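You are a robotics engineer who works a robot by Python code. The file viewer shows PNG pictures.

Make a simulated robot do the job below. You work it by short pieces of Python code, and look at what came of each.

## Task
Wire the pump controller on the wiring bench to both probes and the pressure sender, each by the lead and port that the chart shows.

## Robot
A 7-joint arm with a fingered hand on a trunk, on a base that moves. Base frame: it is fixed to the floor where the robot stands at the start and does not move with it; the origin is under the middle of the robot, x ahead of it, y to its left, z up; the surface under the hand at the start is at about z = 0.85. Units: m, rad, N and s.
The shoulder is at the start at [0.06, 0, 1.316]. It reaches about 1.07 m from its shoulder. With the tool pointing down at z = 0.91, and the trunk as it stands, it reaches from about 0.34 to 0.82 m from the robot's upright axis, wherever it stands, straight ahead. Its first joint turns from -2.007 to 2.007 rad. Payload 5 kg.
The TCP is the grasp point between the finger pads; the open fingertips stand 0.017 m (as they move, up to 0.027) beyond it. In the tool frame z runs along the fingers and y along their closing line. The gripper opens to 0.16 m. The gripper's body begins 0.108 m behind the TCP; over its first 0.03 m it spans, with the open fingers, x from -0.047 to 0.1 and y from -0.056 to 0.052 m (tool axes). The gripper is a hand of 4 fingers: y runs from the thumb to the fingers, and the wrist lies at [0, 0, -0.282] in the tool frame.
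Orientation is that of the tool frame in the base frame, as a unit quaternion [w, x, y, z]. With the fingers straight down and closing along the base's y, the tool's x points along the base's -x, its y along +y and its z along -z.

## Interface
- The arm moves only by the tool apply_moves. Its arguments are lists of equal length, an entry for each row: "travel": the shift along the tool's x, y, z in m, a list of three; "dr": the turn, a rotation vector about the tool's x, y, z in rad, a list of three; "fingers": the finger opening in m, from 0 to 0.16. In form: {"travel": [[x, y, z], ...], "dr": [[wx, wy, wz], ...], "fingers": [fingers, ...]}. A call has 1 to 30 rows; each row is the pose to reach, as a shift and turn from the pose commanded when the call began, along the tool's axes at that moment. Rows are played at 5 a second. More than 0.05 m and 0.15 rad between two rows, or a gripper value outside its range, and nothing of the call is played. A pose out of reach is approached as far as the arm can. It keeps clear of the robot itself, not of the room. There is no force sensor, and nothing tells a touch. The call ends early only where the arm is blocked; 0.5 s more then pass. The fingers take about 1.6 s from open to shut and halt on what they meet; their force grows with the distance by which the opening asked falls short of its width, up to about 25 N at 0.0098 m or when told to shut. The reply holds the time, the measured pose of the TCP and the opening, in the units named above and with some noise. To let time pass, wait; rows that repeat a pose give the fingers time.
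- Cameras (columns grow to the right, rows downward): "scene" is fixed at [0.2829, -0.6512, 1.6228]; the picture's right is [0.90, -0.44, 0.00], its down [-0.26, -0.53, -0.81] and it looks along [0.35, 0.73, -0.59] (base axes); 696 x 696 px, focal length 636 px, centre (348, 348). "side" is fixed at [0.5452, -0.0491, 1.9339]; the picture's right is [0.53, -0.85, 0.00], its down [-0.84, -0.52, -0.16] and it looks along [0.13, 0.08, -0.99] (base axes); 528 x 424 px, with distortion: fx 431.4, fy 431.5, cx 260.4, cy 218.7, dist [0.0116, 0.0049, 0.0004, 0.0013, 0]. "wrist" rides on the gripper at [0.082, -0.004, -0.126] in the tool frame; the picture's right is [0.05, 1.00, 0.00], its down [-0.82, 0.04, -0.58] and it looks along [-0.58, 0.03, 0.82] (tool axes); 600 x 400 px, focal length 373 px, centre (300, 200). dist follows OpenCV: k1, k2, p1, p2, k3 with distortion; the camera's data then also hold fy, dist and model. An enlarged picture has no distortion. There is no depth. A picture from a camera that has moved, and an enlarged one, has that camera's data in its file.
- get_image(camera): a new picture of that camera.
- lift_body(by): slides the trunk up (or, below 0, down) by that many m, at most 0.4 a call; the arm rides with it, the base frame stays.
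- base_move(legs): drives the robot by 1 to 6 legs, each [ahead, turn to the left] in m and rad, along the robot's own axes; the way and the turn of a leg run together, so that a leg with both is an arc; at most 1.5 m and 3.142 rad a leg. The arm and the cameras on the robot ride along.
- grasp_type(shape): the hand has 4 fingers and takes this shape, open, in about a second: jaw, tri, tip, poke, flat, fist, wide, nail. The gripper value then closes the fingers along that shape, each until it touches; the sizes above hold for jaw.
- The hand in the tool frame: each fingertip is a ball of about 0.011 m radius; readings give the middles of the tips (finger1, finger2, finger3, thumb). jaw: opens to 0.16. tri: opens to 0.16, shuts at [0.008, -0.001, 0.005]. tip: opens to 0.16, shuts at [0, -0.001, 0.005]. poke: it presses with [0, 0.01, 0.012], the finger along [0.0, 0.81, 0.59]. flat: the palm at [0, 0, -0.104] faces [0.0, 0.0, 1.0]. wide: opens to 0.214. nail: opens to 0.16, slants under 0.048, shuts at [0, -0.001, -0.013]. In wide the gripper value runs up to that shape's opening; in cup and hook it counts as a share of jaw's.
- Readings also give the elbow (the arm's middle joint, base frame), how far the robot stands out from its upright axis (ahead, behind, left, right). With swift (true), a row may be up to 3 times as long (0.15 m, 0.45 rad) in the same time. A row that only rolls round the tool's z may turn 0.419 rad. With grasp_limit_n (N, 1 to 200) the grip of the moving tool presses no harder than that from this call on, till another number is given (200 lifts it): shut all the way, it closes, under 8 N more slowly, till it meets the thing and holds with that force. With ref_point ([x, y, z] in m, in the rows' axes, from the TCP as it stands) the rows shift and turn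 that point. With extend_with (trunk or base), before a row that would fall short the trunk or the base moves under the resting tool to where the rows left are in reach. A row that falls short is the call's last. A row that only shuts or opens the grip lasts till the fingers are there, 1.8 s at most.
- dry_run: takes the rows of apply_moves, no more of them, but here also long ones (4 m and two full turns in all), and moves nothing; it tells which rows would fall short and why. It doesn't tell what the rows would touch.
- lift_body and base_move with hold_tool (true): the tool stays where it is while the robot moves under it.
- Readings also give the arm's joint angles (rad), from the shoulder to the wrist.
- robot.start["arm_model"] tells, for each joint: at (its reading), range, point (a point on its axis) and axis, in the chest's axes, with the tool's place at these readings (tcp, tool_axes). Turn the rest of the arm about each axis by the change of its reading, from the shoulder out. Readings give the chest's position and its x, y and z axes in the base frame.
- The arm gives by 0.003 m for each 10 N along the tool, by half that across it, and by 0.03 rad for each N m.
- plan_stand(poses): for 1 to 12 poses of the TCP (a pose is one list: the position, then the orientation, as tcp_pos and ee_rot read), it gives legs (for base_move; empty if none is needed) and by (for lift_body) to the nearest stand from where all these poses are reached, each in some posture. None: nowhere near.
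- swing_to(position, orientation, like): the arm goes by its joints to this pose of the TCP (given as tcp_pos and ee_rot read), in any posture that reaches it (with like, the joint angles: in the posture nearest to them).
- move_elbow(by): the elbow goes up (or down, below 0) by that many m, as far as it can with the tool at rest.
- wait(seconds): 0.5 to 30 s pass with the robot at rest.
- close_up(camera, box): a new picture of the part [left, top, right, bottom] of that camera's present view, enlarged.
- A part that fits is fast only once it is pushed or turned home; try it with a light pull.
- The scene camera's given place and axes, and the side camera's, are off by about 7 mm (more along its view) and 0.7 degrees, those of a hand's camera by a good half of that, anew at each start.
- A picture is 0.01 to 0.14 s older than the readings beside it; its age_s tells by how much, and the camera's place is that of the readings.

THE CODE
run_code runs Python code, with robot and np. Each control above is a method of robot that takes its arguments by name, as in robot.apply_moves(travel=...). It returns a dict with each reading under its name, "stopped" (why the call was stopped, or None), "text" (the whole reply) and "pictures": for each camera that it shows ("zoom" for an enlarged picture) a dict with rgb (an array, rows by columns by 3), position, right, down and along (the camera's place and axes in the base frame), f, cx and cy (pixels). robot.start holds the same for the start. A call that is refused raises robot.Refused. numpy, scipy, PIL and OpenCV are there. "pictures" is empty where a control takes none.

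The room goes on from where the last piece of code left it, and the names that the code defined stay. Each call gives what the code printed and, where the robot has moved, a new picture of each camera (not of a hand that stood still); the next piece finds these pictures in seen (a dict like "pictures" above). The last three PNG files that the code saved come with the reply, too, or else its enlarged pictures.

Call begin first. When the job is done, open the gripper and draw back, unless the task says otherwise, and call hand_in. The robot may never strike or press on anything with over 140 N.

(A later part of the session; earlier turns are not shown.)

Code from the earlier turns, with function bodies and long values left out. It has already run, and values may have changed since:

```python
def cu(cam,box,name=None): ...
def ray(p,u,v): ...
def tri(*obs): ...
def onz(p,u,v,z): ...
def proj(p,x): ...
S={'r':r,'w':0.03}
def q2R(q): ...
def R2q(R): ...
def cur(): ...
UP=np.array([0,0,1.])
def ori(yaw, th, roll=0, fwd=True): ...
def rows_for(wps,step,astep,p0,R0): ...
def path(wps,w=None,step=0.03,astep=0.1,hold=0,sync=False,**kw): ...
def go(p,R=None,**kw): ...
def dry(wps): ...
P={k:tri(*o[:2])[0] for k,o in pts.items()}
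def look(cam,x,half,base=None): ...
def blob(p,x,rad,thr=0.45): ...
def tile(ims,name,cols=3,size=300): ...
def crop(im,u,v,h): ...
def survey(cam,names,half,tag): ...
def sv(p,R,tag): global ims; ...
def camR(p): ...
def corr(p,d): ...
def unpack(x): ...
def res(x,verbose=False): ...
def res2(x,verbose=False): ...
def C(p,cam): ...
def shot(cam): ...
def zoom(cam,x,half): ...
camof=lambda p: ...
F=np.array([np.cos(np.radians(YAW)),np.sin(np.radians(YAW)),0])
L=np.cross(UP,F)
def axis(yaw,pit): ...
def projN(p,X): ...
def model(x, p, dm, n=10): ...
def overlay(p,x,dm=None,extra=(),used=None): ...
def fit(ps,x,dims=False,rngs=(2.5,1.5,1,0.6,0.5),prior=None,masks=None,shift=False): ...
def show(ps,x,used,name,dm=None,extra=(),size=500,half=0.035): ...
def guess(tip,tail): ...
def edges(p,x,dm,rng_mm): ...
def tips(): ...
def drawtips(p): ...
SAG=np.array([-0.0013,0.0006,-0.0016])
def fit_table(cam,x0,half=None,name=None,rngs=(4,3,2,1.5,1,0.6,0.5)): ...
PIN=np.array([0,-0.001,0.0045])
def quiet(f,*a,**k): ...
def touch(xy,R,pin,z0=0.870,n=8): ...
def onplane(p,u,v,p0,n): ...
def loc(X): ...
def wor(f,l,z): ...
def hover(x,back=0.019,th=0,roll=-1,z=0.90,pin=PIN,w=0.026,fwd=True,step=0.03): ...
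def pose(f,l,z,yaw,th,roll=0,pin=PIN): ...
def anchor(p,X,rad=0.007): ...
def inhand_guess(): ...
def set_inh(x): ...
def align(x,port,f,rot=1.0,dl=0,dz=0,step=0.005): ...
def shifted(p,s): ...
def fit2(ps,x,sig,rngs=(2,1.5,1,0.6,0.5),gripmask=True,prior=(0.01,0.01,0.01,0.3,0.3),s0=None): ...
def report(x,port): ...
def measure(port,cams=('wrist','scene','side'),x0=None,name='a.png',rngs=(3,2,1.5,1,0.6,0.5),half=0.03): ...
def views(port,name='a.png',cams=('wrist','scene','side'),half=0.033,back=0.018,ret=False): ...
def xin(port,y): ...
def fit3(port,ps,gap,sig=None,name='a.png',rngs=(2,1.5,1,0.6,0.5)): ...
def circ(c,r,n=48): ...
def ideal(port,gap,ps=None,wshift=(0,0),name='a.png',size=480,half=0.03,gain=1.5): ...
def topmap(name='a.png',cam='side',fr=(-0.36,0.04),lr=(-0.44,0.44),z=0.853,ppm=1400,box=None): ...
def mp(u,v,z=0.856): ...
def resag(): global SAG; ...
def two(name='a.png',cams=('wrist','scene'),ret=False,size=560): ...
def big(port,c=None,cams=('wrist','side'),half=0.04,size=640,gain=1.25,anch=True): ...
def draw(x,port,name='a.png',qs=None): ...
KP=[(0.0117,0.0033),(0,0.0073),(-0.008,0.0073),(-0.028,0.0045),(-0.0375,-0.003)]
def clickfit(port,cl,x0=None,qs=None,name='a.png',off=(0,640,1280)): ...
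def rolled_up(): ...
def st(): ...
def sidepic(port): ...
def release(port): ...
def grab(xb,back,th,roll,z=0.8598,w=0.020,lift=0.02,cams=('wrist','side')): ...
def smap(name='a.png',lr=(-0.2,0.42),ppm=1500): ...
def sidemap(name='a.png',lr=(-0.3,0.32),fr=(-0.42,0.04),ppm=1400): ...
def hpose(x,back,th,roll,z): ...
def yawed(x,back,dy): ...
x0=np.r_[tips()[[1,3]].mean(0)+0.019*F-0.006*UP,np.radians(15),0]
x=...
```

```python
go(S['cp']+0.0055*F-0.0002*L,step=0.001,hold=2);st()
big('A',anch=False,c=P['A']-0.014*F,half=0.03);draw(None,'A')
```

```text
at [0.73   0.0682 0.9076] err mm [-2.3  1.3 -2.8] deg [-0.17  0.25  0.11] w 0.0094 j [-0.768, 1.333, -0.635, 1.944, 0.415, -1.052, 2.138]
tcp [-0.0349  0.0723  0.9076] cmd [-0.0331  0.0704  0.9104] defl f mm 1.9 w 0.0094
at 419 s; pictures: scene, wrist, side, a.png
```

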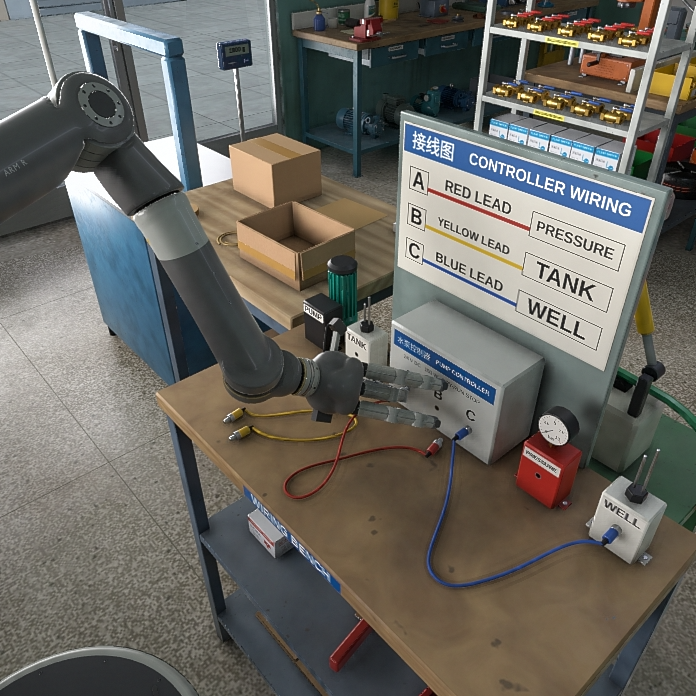

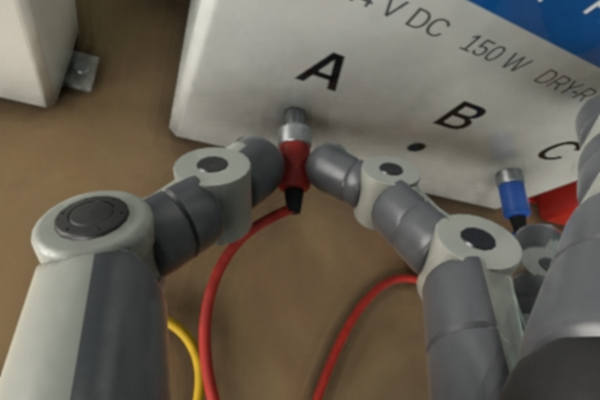

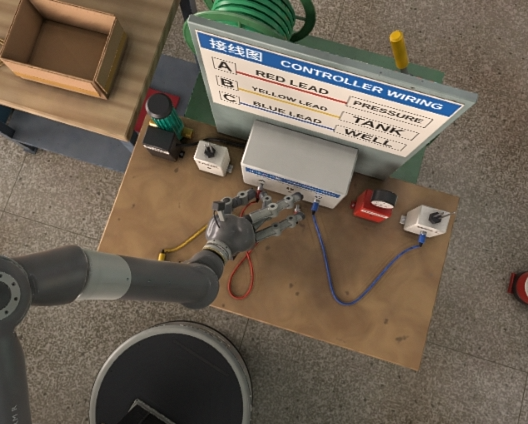

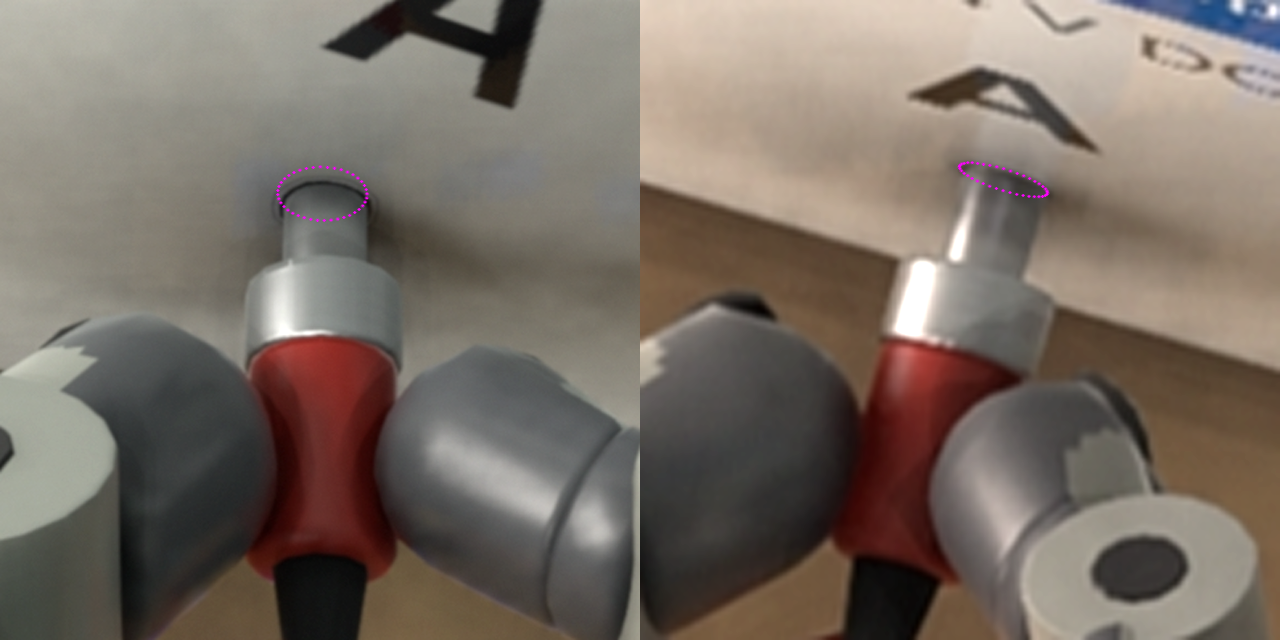

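```python
go(S['cp']+0.001*F,w=0.0,grasp_limit_n=10,step=0.001,hold=1)
go(S['cp']+0.006*F,step=0.001,hold=2);st();print([loc(t) for t in tips()])
big('A',anch=False,c=P['A']-0.014*F,half=0.03);draw(None,'A')
```

```text
at [0.7312 0.0686 0.9099] err mm [-2.1  1.5 -0.5] deg [-0.17  0.25  0.11] w 0.0078 j [-0.768, 1.332, -0.637, 1.943, 0.412, -1.047, 2.136]
at [0.7362 0.0704 0.9092] err mm [-2.9  1.7 -1.2] deg [-0.14  0.33  0.  ] w 0.0087 j [-0.766, 1.332, -0.637, 1.929, 0.407, -1.031, 2.129]
tcp [-0.0284  0.0728  0.9092] cmd [-0.0261  0.0704  0.9104] defl f mm 2.3 w 0.0087
[array([-0.0091, -0.0063,  0.9651]), array([-0.0238,  0.0597,  0.9106]), array([-0.0416, -0.0259,  0.9193]), array([-0.0249,  0.0881,  0.9002])]
at 421 s; pictures: scene, wrist, side, a.png
```

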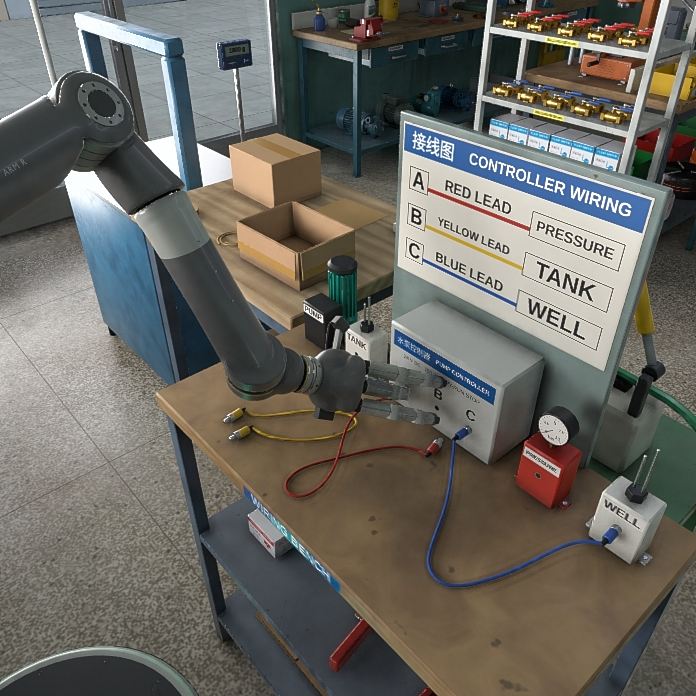

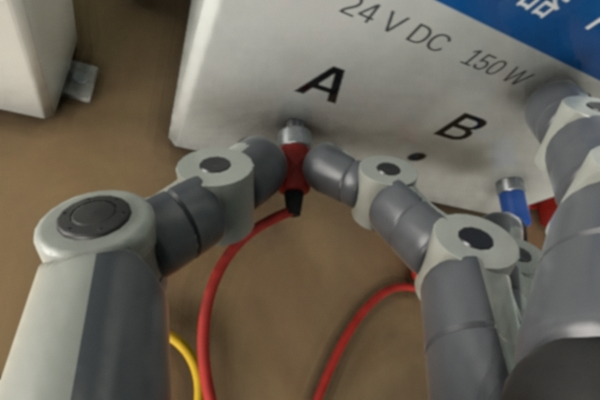

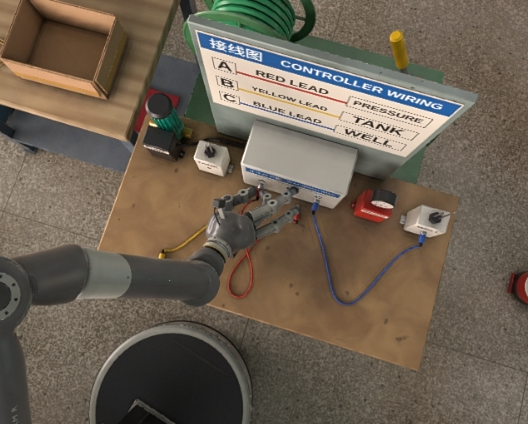

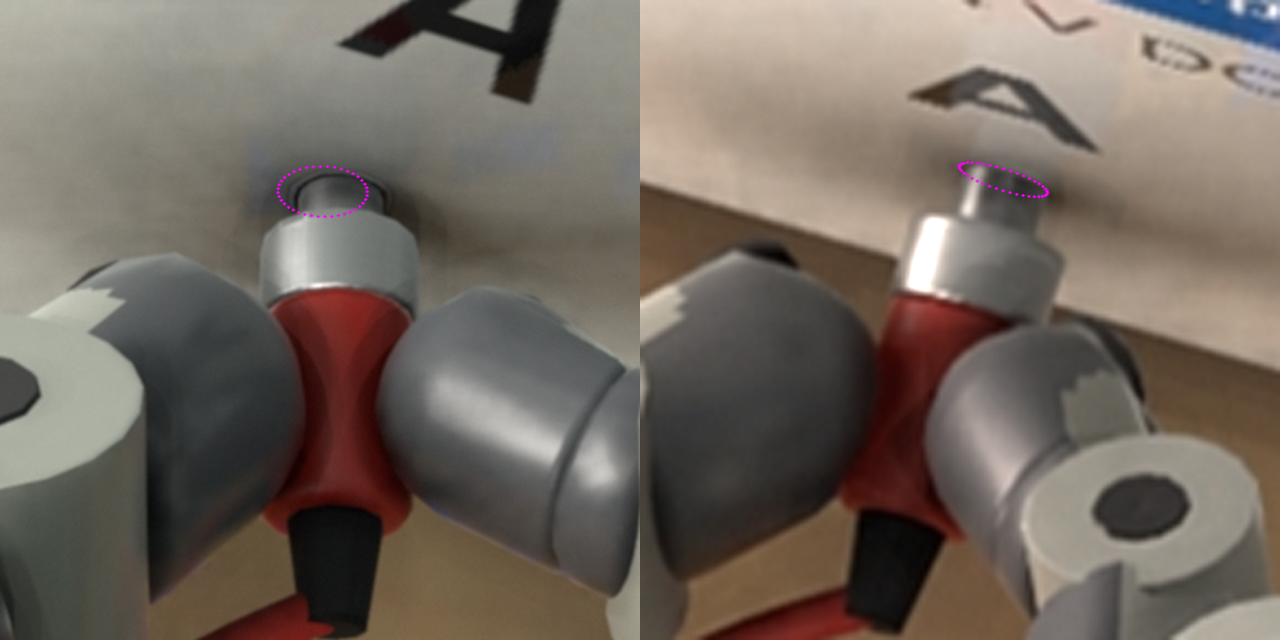

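```python
print(S['r']['fingertips'])
go(S['cp']-0.0015*F,step=0.001,hold=1)
go(S['cp'],w=0.02,hold=2)
def mid(): return tips()[[1,3]].mean(0)
def regrip_pose(port,fp,yaw,th,roll):
    R=ori(yaw,th,roll);return P[port]+fp*F-R@PIN-SAG,R
print(loc(mid()),SAG)
p,R=regrip_pose('A',-0.028,10,73,18)
go(p,R,step=0.003,astep=0.04,hold=2)
m=np.mean([mid()]+[ (go(S['cp'],hold=1),mid())[1] for _ in range(2)],0);print('mid rel port mm',((m-P['A'])@np.array([F,L,UP]).T*1000).round(1))
big('A',anch=False,c=P['A']-0.014*F,half=0.03);draw(None,'A')
```

```text
[[0.0297, 0.0941, 0.0053], [-0.0004, 0.0126, 0.006], [-0.0298, 0.0955, 0.0052], [-0.0004, -0.0176, 0.0041]]
at [0.7361 0.0701 0.909 ] err mm [-1.5  1.8 -1.4] deg [-0.17  0.25  0.11] w 0.0086 j [-0.764, 1.332, -0.635, 1.93, 0.407, -1.035, 2.129]
at [0.7357 0.0689 0.9087] err mm [-1.9  0.6 -1.7] deg [-0.11  0.08  0.05] w 0.0169 j [-0.764, 1.333, -0.635, 1.927, 0.408, -1.035, 2.129]
[-0.0255  0.0725  0.9055] [-0.0012 -0.001  -0.0014]
at [0.7335 0.071  0.9005] err mm [-0.7  2.8 -1.1] deg [-0.19  0.15 -0.15] w 0.0203 j [-0.703, 1.463, -0.553, 1.89, 0.728, -1.45, 2.264]
at [0.7334 0.0709 0.9005] err mm [-0.8  2.7 -1.1] deg [-0.19  0.15 -0.15] w 0.0203 j [-0.703, 1.463, -0.553, 1.89, 0.728, -1.449, 2.264]
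at [0.7334 0.0709 0.9005] err mm [-0.8  2.7 -1.1] deg [-0.19  0.15 -0.15] w 0.0203 j [-0.703, 1.463, -0.553, 1.89, 0.728, -1.449, 2.264]
mid rel port mm [-25.9   2.9   0.5]
at 427 s; pictures: scene, wrist, side, a.png
```

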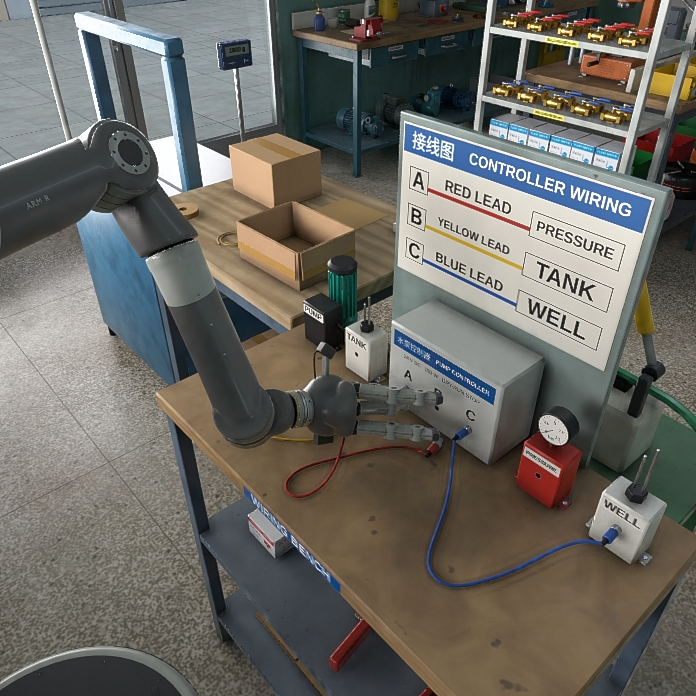

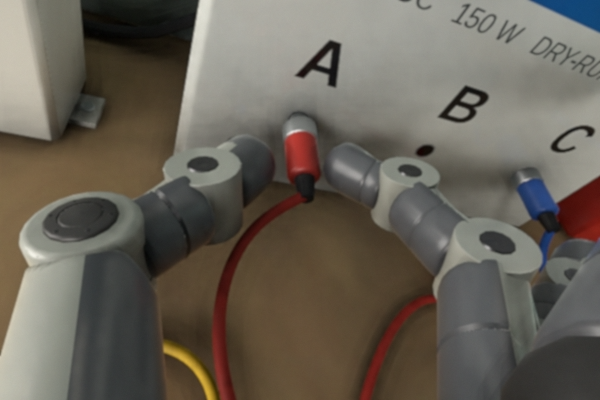

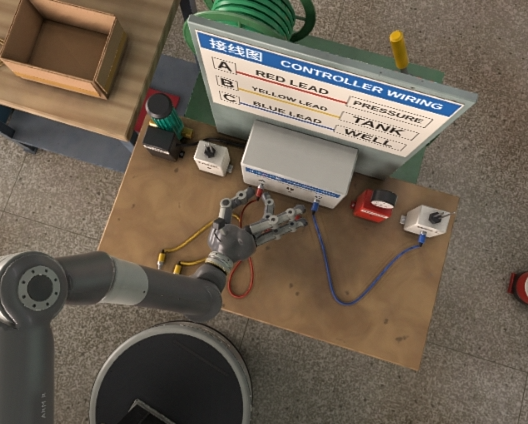

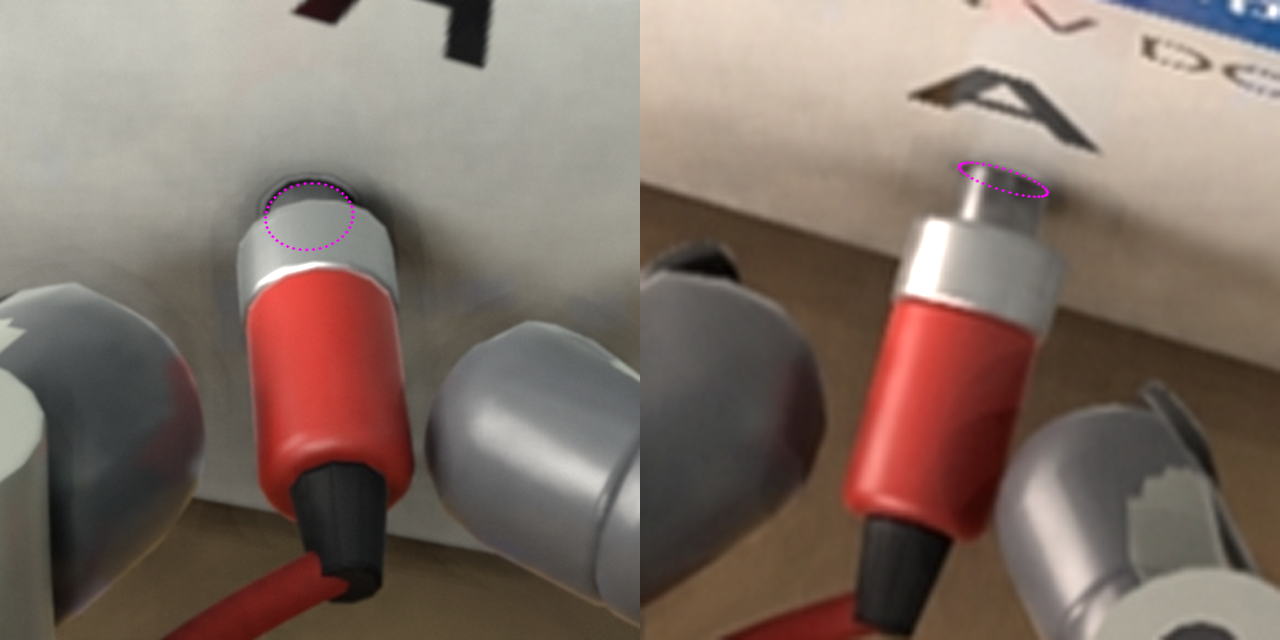

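```python
go(S['cp']-0.0016*L+0.0005*F,step=0.001,hold=1)
go(S['cp'],w=0.0,grasp_limit_n=25,hold=3);st();print(S['r']['fingertips'],loc(tips()[0]))
i0=views('A',cams=('wrist','side'),ret=True)
go(S['cp']+0.007*F,step=0.001,hold=1);st();print(loc(tips()[0]))
i1=views('A',cams=('wrist','side'),ret=True)
go(S['cp']+0.004*F,step=0.001,hold=1);st();print(loc(tips()[0]))
i2=views('A',cams=('wrist','side'),ret=True)
tile([i[k] for k in range(2) for i in(i0,i1,i2)],'a.png',3,400)
```

```text
at [0.7324 0.0692 0.8999] err mm [-2.7  2.4 -1.7] deg [-0.19  0.15 -0.15] w 0.0203 j [-0.702, 1.463, -0.555, 1.885, 0.724, -1.445, 2.262]
at [0.7355 0.0693 0.9012] err mm [ 0.4  2.5 -0.4] deg [-0.12  0.15 -0.24] w 0.0105 j [-0.702, 1.463, -0.555, 1.885, 0.724, -1.443, 2.262]
tcp [-0.0293  0.072   0.9012] cmd [-0.0304  0.0696  0.9016] defl f mm -1.1 w 0.0105
[[0.0297, 0.1018, 0.0009], [0.0005, 0.0137, 0.0063], [-0.0302, 0.1069, -0.001], [0.0001, -0.0157, 0.0031]] [-0.0277 -0.0166  0.9595]
at [0.7374 0.069  0.8996] err mm [-4.4  0.4 -2. ] deg [-0.29  0.41 -0.1 ] w 0.011 j [-0.696, 1.463, -0.555, 1.876, 0.716, -1.433, 2.255]
tcp [-0.0276  0.0712  0.8996] cmd [-0.0234  0.0696  0.9016] defl f mm 4.2 w 0.011
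[-0.0216 -0.0116  0.9554]
at [0.738  0.0687 0.8987] err mm [-7.7 -0.9 -2.9] deg [-0.29  0.41 -0.1 ] w 0.011 j [-0.696, 1.464, -0.553, 1.871, 0.714, -1.426, 2.25]
tcp [-0.0271  0.0707  0.8987] cmd [-0.0194  0.0696  0.9016] defl f mm 7.7 w 0.011
[-0.0211 -0.0121  0.9545]
at 433 s; pictures: scene, wrist, side, a.png
```

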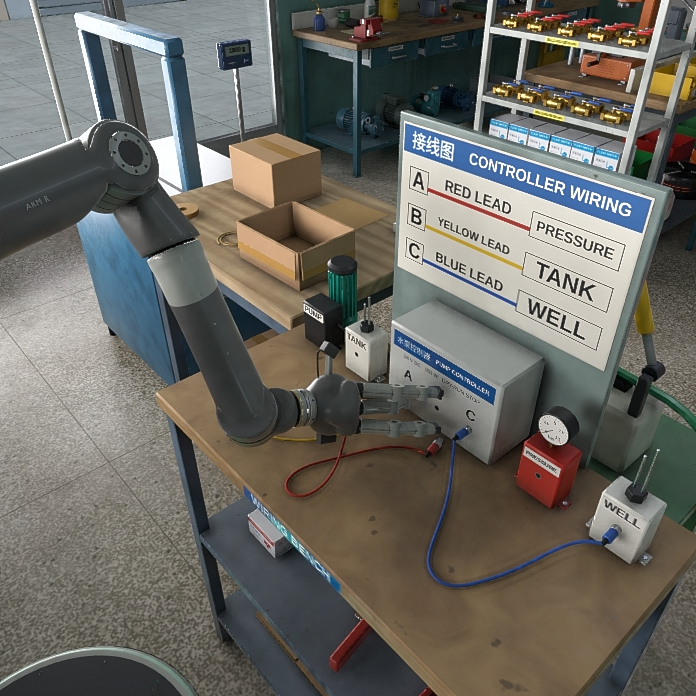

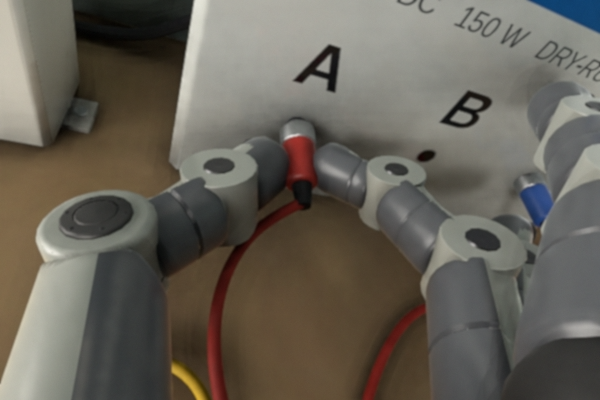

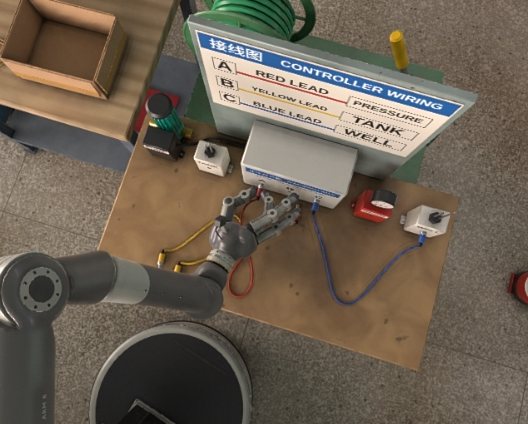

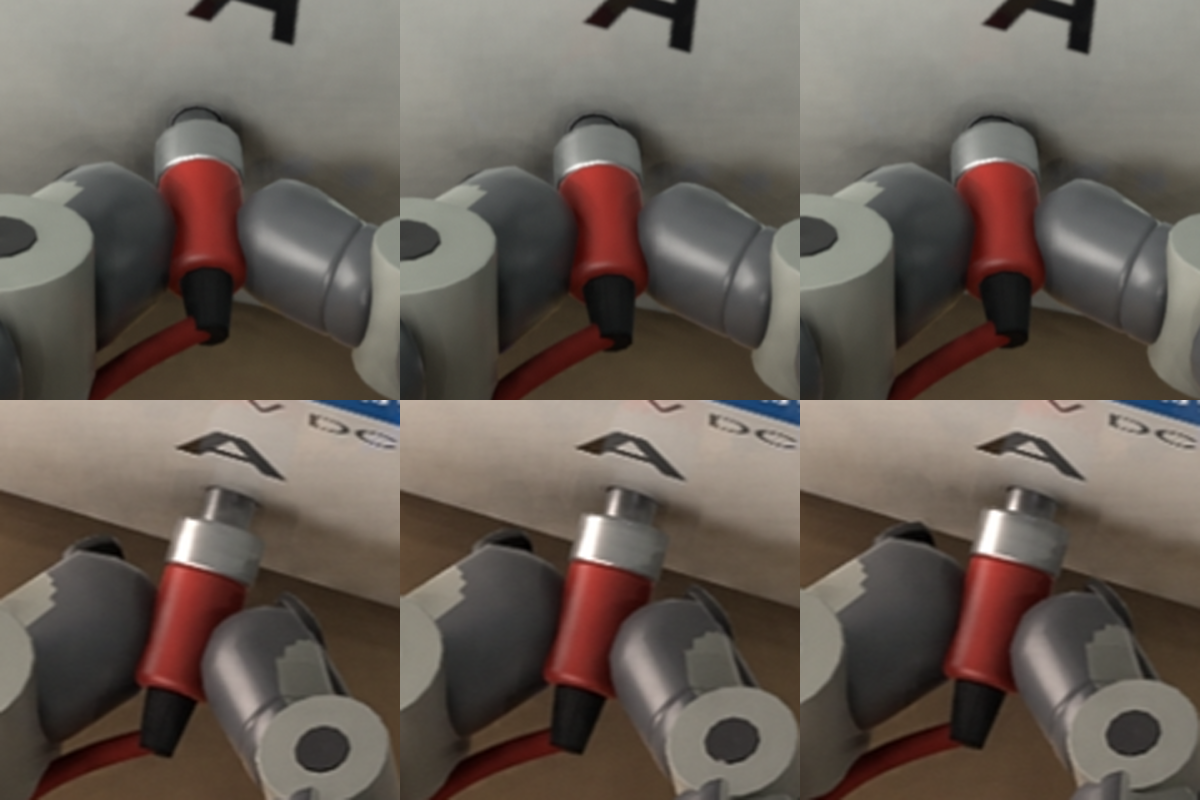

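```python
ims=[]
for k in range(3):
    go(S['cp']+0.002*F,step=0.001,hold=1);st()
    ims.append(views('A',cams=('wrist','side'),ret=True))
    if (S['cp']-cur()[0])@F>0.0115: break
print(loc(tips()[0]))
tile([i[k] for k in range(2) for i in ims],'a.png',len(ims),400)
```

```text
at [0.7413 0.0707 0.8991] err mm [-6.3  0.6 -2.5] deg [-0.19  0.27 -0.01] w 0.011 j [-0.702, 1.485, -0.562, 1.848, 0.721, -1.415, 2.255]
tcp [-0.0234  0.0718  0.8991] cmd [-0.0174  0.0696  0.9016] defl f mm 6.0 w 0.011
at [0.7416 0.0704 0.901 ] err mm [-8.  -0.3 -0.6] deg [-0.29  0.29 -0.25] w 0.0113 j [-0.702, 1.484, -0.562, 1.847, 0.717, -1.41, 2.253]
tcp [-0.0232  0.0714  0.901 ] cmd [-0.0154  0.0696  0.9016] defl f mm 7.8 w 0.0113
at [0.7418 0.0704 0.9012] err mm [-9.7 -0.8 -0.4] deg [-0.31  0.38 -0.26] w 0.0114 j [-0.7, 1.484, -0.562, 1.847, 0.714, -1.408, 2.251]
tcp [-0.023   0.0714  0.9012] cmd [-0.0134  0.0696  0.9016] defl f mm 9.6 w 0.0114
[-0.0172 -0.0114  0.9571]
at 435 s; pictures: scene, wrist, side, a.png
```

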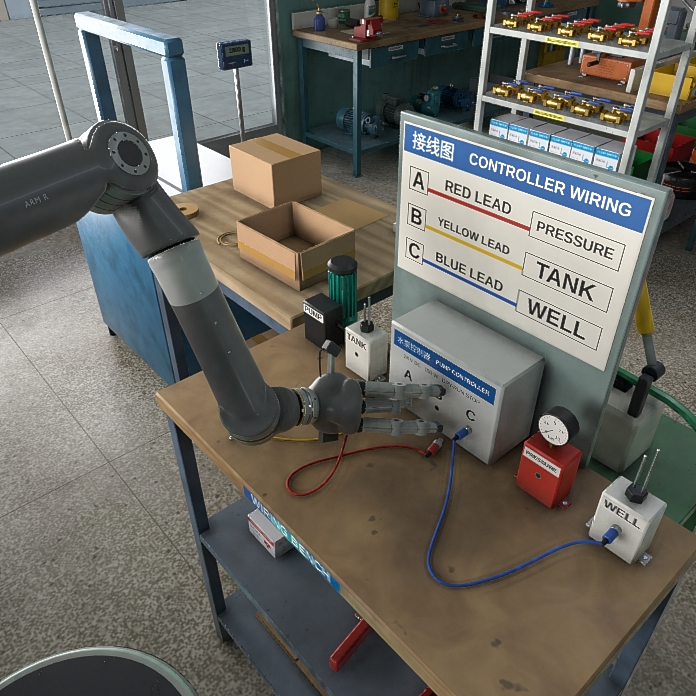

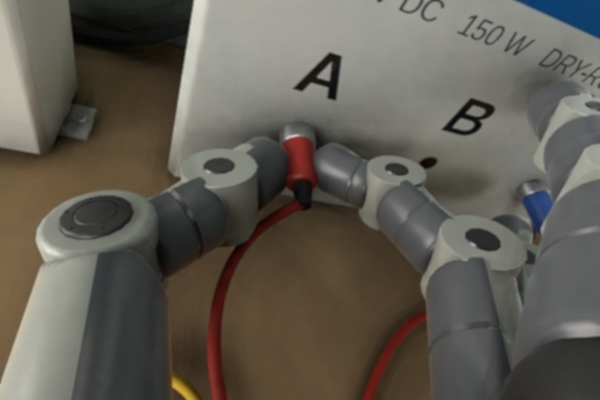

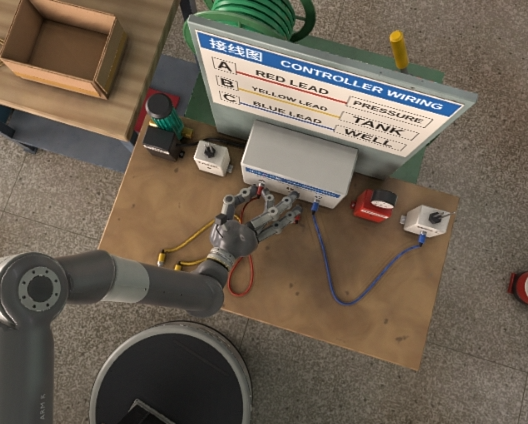

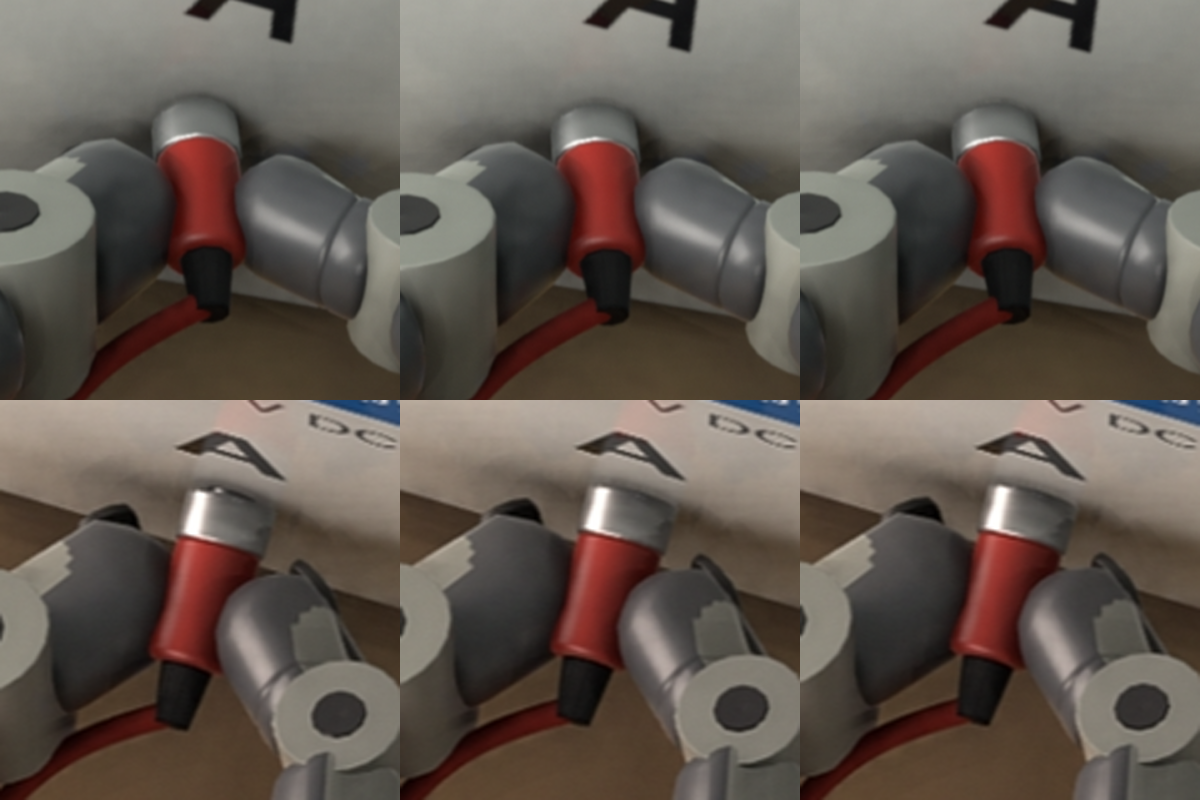

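```python
go(S['cp']-0.0105*F,step=0.0015,hold=2);st()
i0=views('A',cams=('side',),ret=True)
release('A')
views('A',cams=('wrist','scene','side'),ret=True);ideal('A',0.0,name='a.png')
views('C',cams=('scene','side'),ret=True);ideal('C',0.0,name='b.png')
```

```text
at [0.7413 0.0706 0.9   ] err mm [-0.1  2.1 -1.6] deg [-0.1   0.17 -0.09] w 0.0109 j [-0.698, 1.48, -0.559, 1.854, 0.721, -1.424, 2.255]
tcp [-0.0234  0.0717  0.9   ] cmd [-0.0239  0.0696  0.9016] defl f mm -0.5 w 0.0109
at [0.7414 0.0706 0.9002] err mm [-1.7  1.7 -1.4] deg [-0.19  0.27 -0.01] w 0.0109 j [-0.698, 1.478, -0.559, 1.855, 0.719, -1.421, 2.253]
at [0.742  0.0722 0.9004] err mm [-1.1  3.3 -1.2] deg [-0.1   0.17 -0.09] w 0.0232 j [-0.698, 1.478, -0.559, 1.852, 0.719, -1.421, 2.253]
at [0.6733 0.0529 0.9703] err mm [-2.2  2.1 -1.3] deg [-0.12  0.15 -0.24] w 0.0232 j [-0.75, 1.316, -0.579, 2.171, 0.738, -1.613, 2.365]
at 443 s; pictures: scene, wrist, side, a.png, b.png
```

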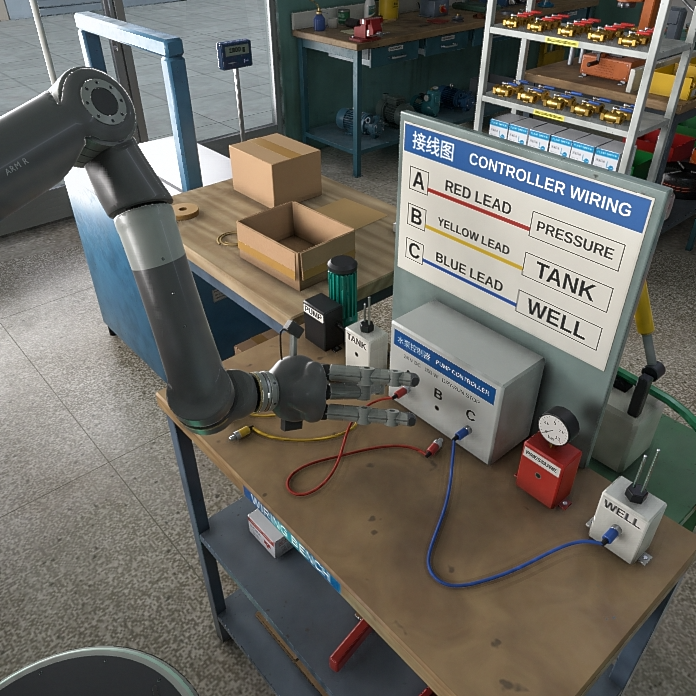

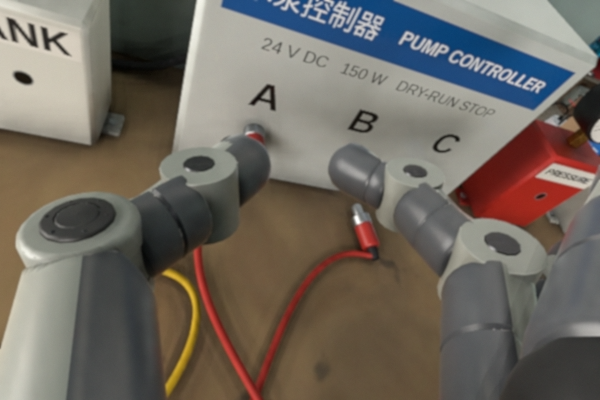

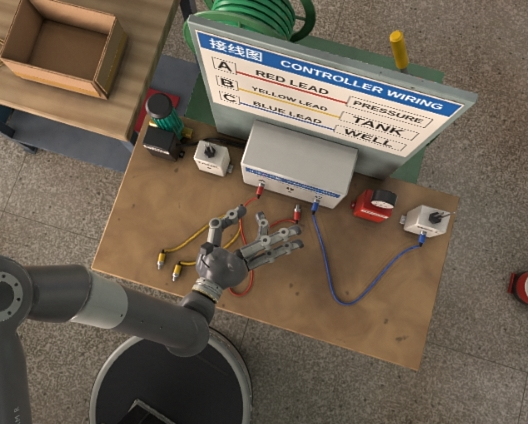

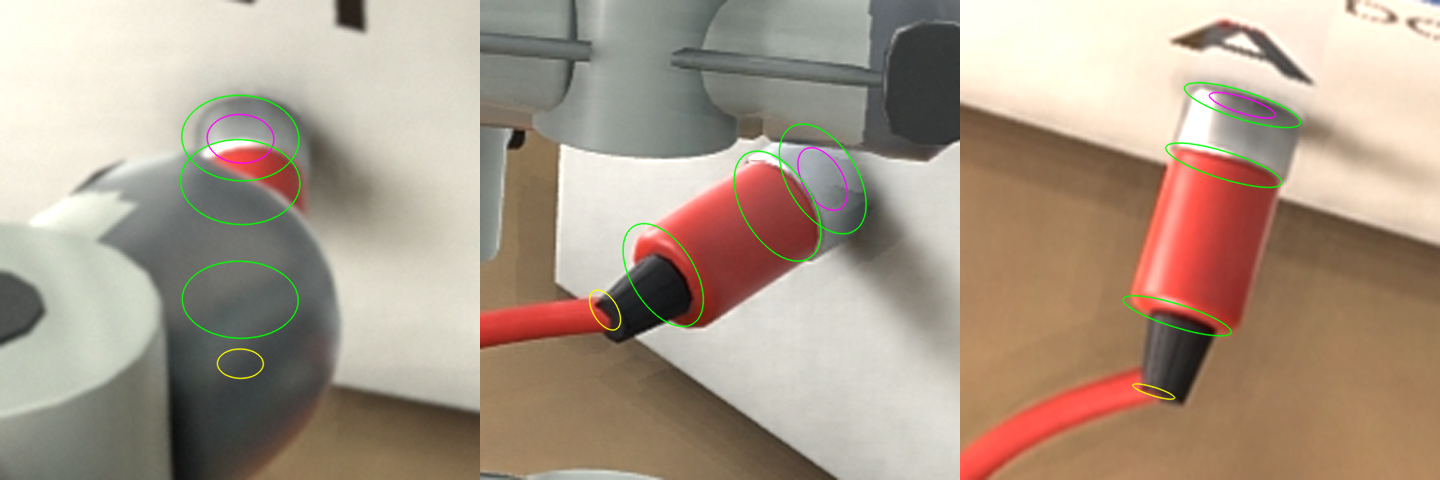

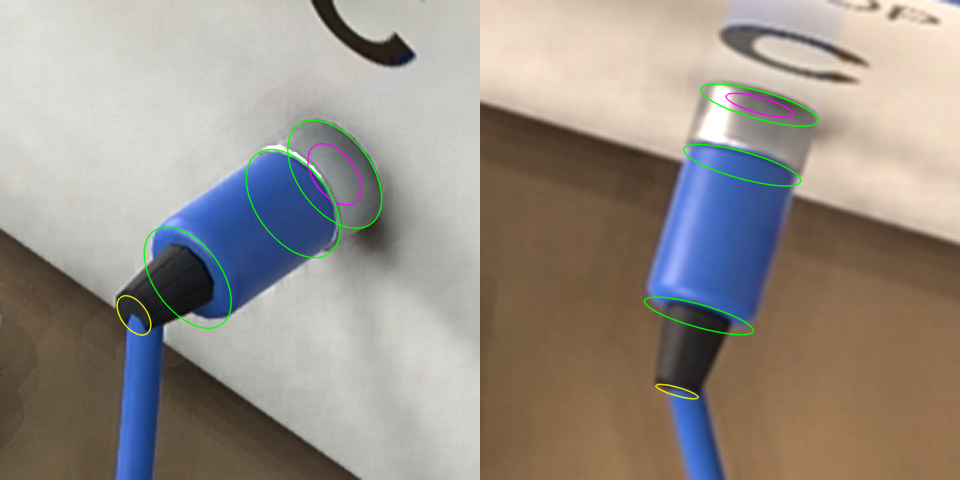

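```python
R=S['cR'];ph=wor(-0.0245,0.0696,0.9016)
path([(ph+0.025*rolled_up()-0.006*F,R),(ph,R)],step=0.008,hold=2)
big('A',anch=False,c=P['A']-0.014*F,half=0.03);draw(None,'A','b.png')
go(S['cp'],w=0.0,grasp_limit_n=25,hold=3);st()
go(S['cp']+0.0012*L+0.0008*UP+0.003*F,step=0.001,hold=1);st()
go(S['cp']+0.007*F,step=0.001,hold=2);st()
views('A',cams=('wrist','side'),ret=True);ideal('A',0.0,name='a.png')
```

```text
at [0.7393 0.0683 0.9011] err mm [-1.5  0.  -0.5] deg [-0.1   0.17 -0.09] w 0.0232 j [-0.695, 1.475, -0.553, 1.861, 0.721, -1.431, 2.253]
at [0.7407 0.0697 0.8989] err mm [-0.1  1.4 -2.7] deg [-0.1   0.17 -0.09] w 0.0097 j [-0.695, 1.475, -0.555, 1.859, 0.719, -1.428, 2.251]
tcp [-0.0242  0.071   0.8989] cmd [-0.0245  0.0696  0.9016] defl f mm -0.3 w 0.0097
at [0.7401 0.0714 0.9   ] err mm [-3.3  1.2 -2.4] deg [-0.12  0.26 -0.09] w 0.0097 j [-0.703, 1.473, -0.562, 1.862, 0.717, -1.419, 2.257]
tcp [-0.0244  0.0728  0.9   ] cmd [-0.0215  0.0708  0.9024] defl f mm 2.9 w 0.0097
at [0.7416 0.0708 0.9   ] err mm [-8.5 -1.2 -2.4] deg [-0.17  0.44 -0.46] w 0.0104 j [-0.702, 1.471, -0.56, 1.857, 0.712, -1.405, 2.248]
tcp [-0.0231  0.0718  0.9   ] cmd [-0.0145  0.0708  0.9024] defl f mm 8.6 w 0.0104
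at 451 s; pictures: scene, wrist, side, b.png, a.png
```

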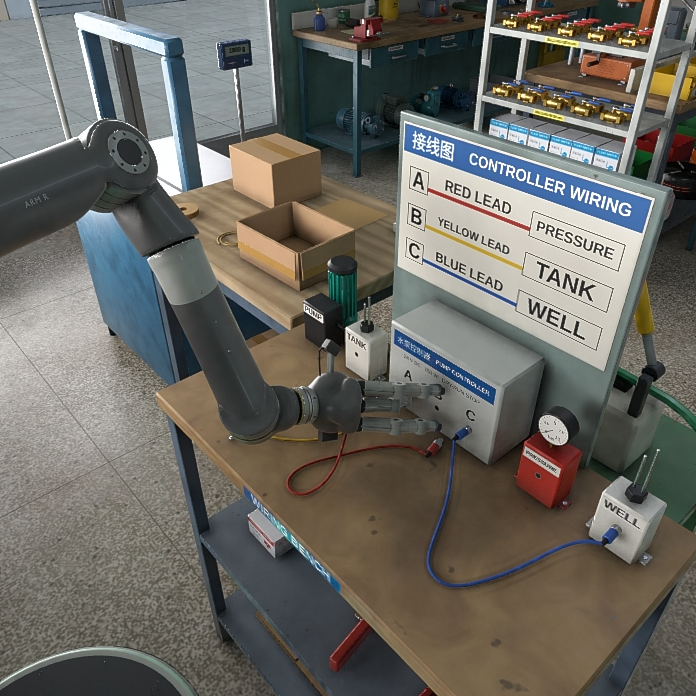

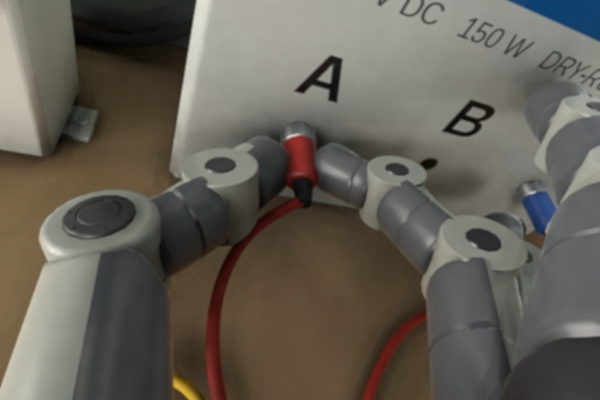

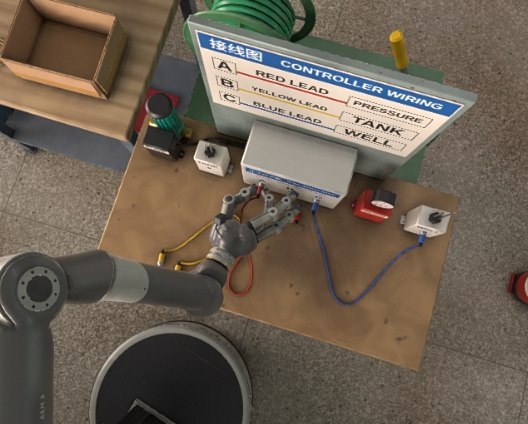

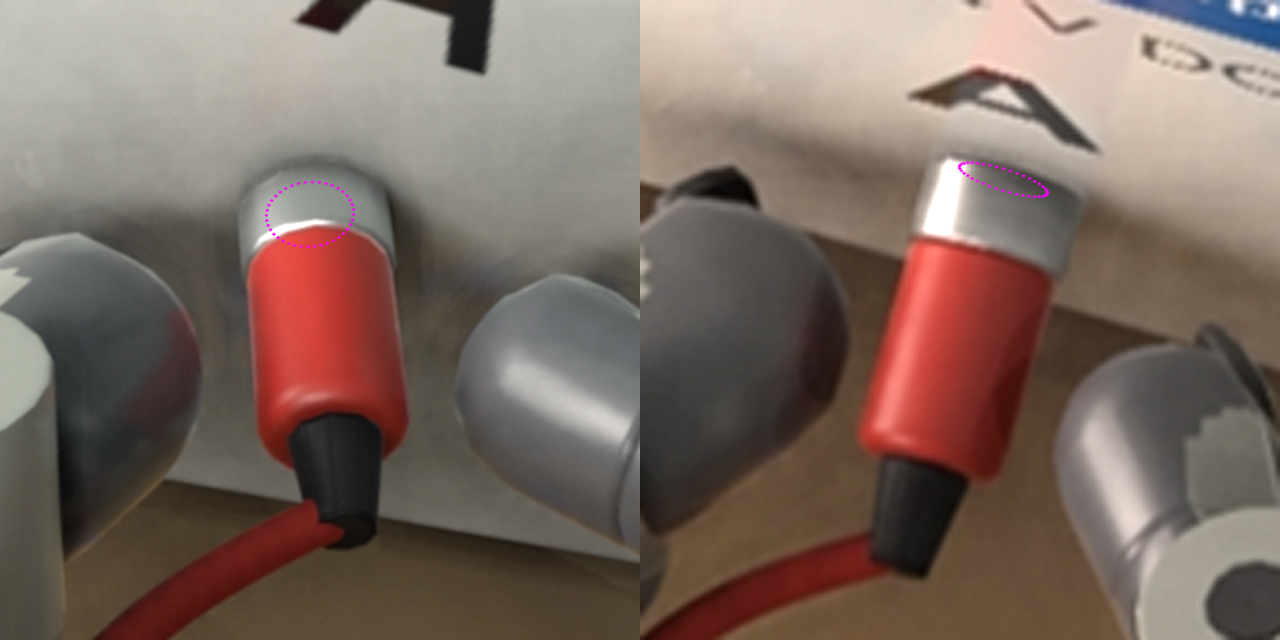

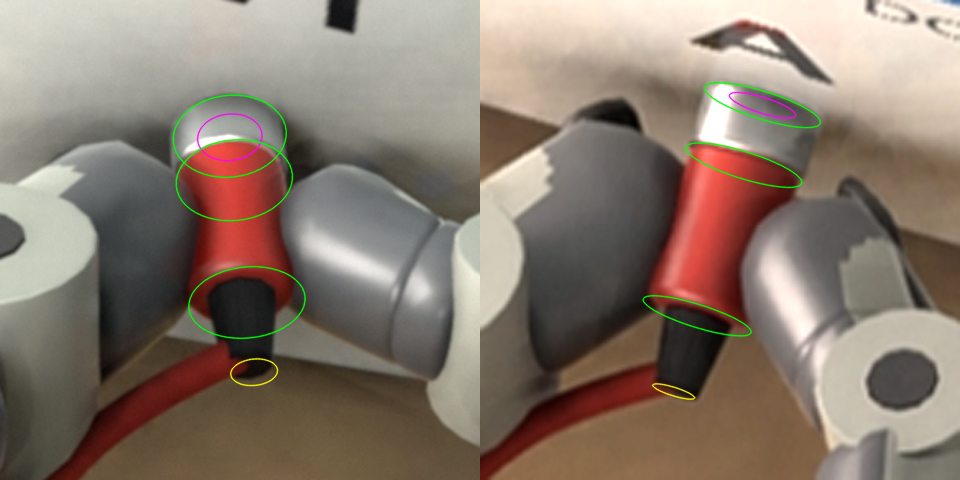

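```python
go(S['cp']-0.0075*F,step=0.0015,hold=1);st()
go(S['cp'],w=0.024,hold=2)
path([(S['cp']+0.025*rolled_up()-0.006*F,S['cR']),(S['cp']+0.08*UP-0.10*F-0.02*L,S['cR'])],step=0.01,hold=1)
views('A',cams=('wrist','scene','side'),ret=True);ideal('A',0.0,name='a.png');sidemap('b.png')
```

```text
at [0.7416 0.0711 0.8998] err mm [-1.3  1.  -2.6] deg [-0.12  0.15 -0.24] w 0.0103 j [-0.7, 1.471, -0.557, 1.861, 0.719, -1.421, 2.25]
tcp [-0.023   0.0721  0.8998] cmd [-0.022   0.0708  0.9024] defl f mm 1.0 w 0.0103
at [0.742  0.0719 0.9003] err mm [-0.9  1.8 -2.1] deg [-0.19  0.27 -0.01] w 0.0255 j [-0.7, 1.471, -0.557, 1.859, 0.717, -1.421, 2.25]
at [0.6498 0.0254 0.9819] err mm [-1.7  0.5 -0.5] deg [-0.21  0.24 -0.16] w 0.0252 j [-0.717, 1.309, -0.592, 2.25, 0.747, -1.728, 2.433]
at 458 s; pictures: scene, wrist, side, a.png, b.png
```

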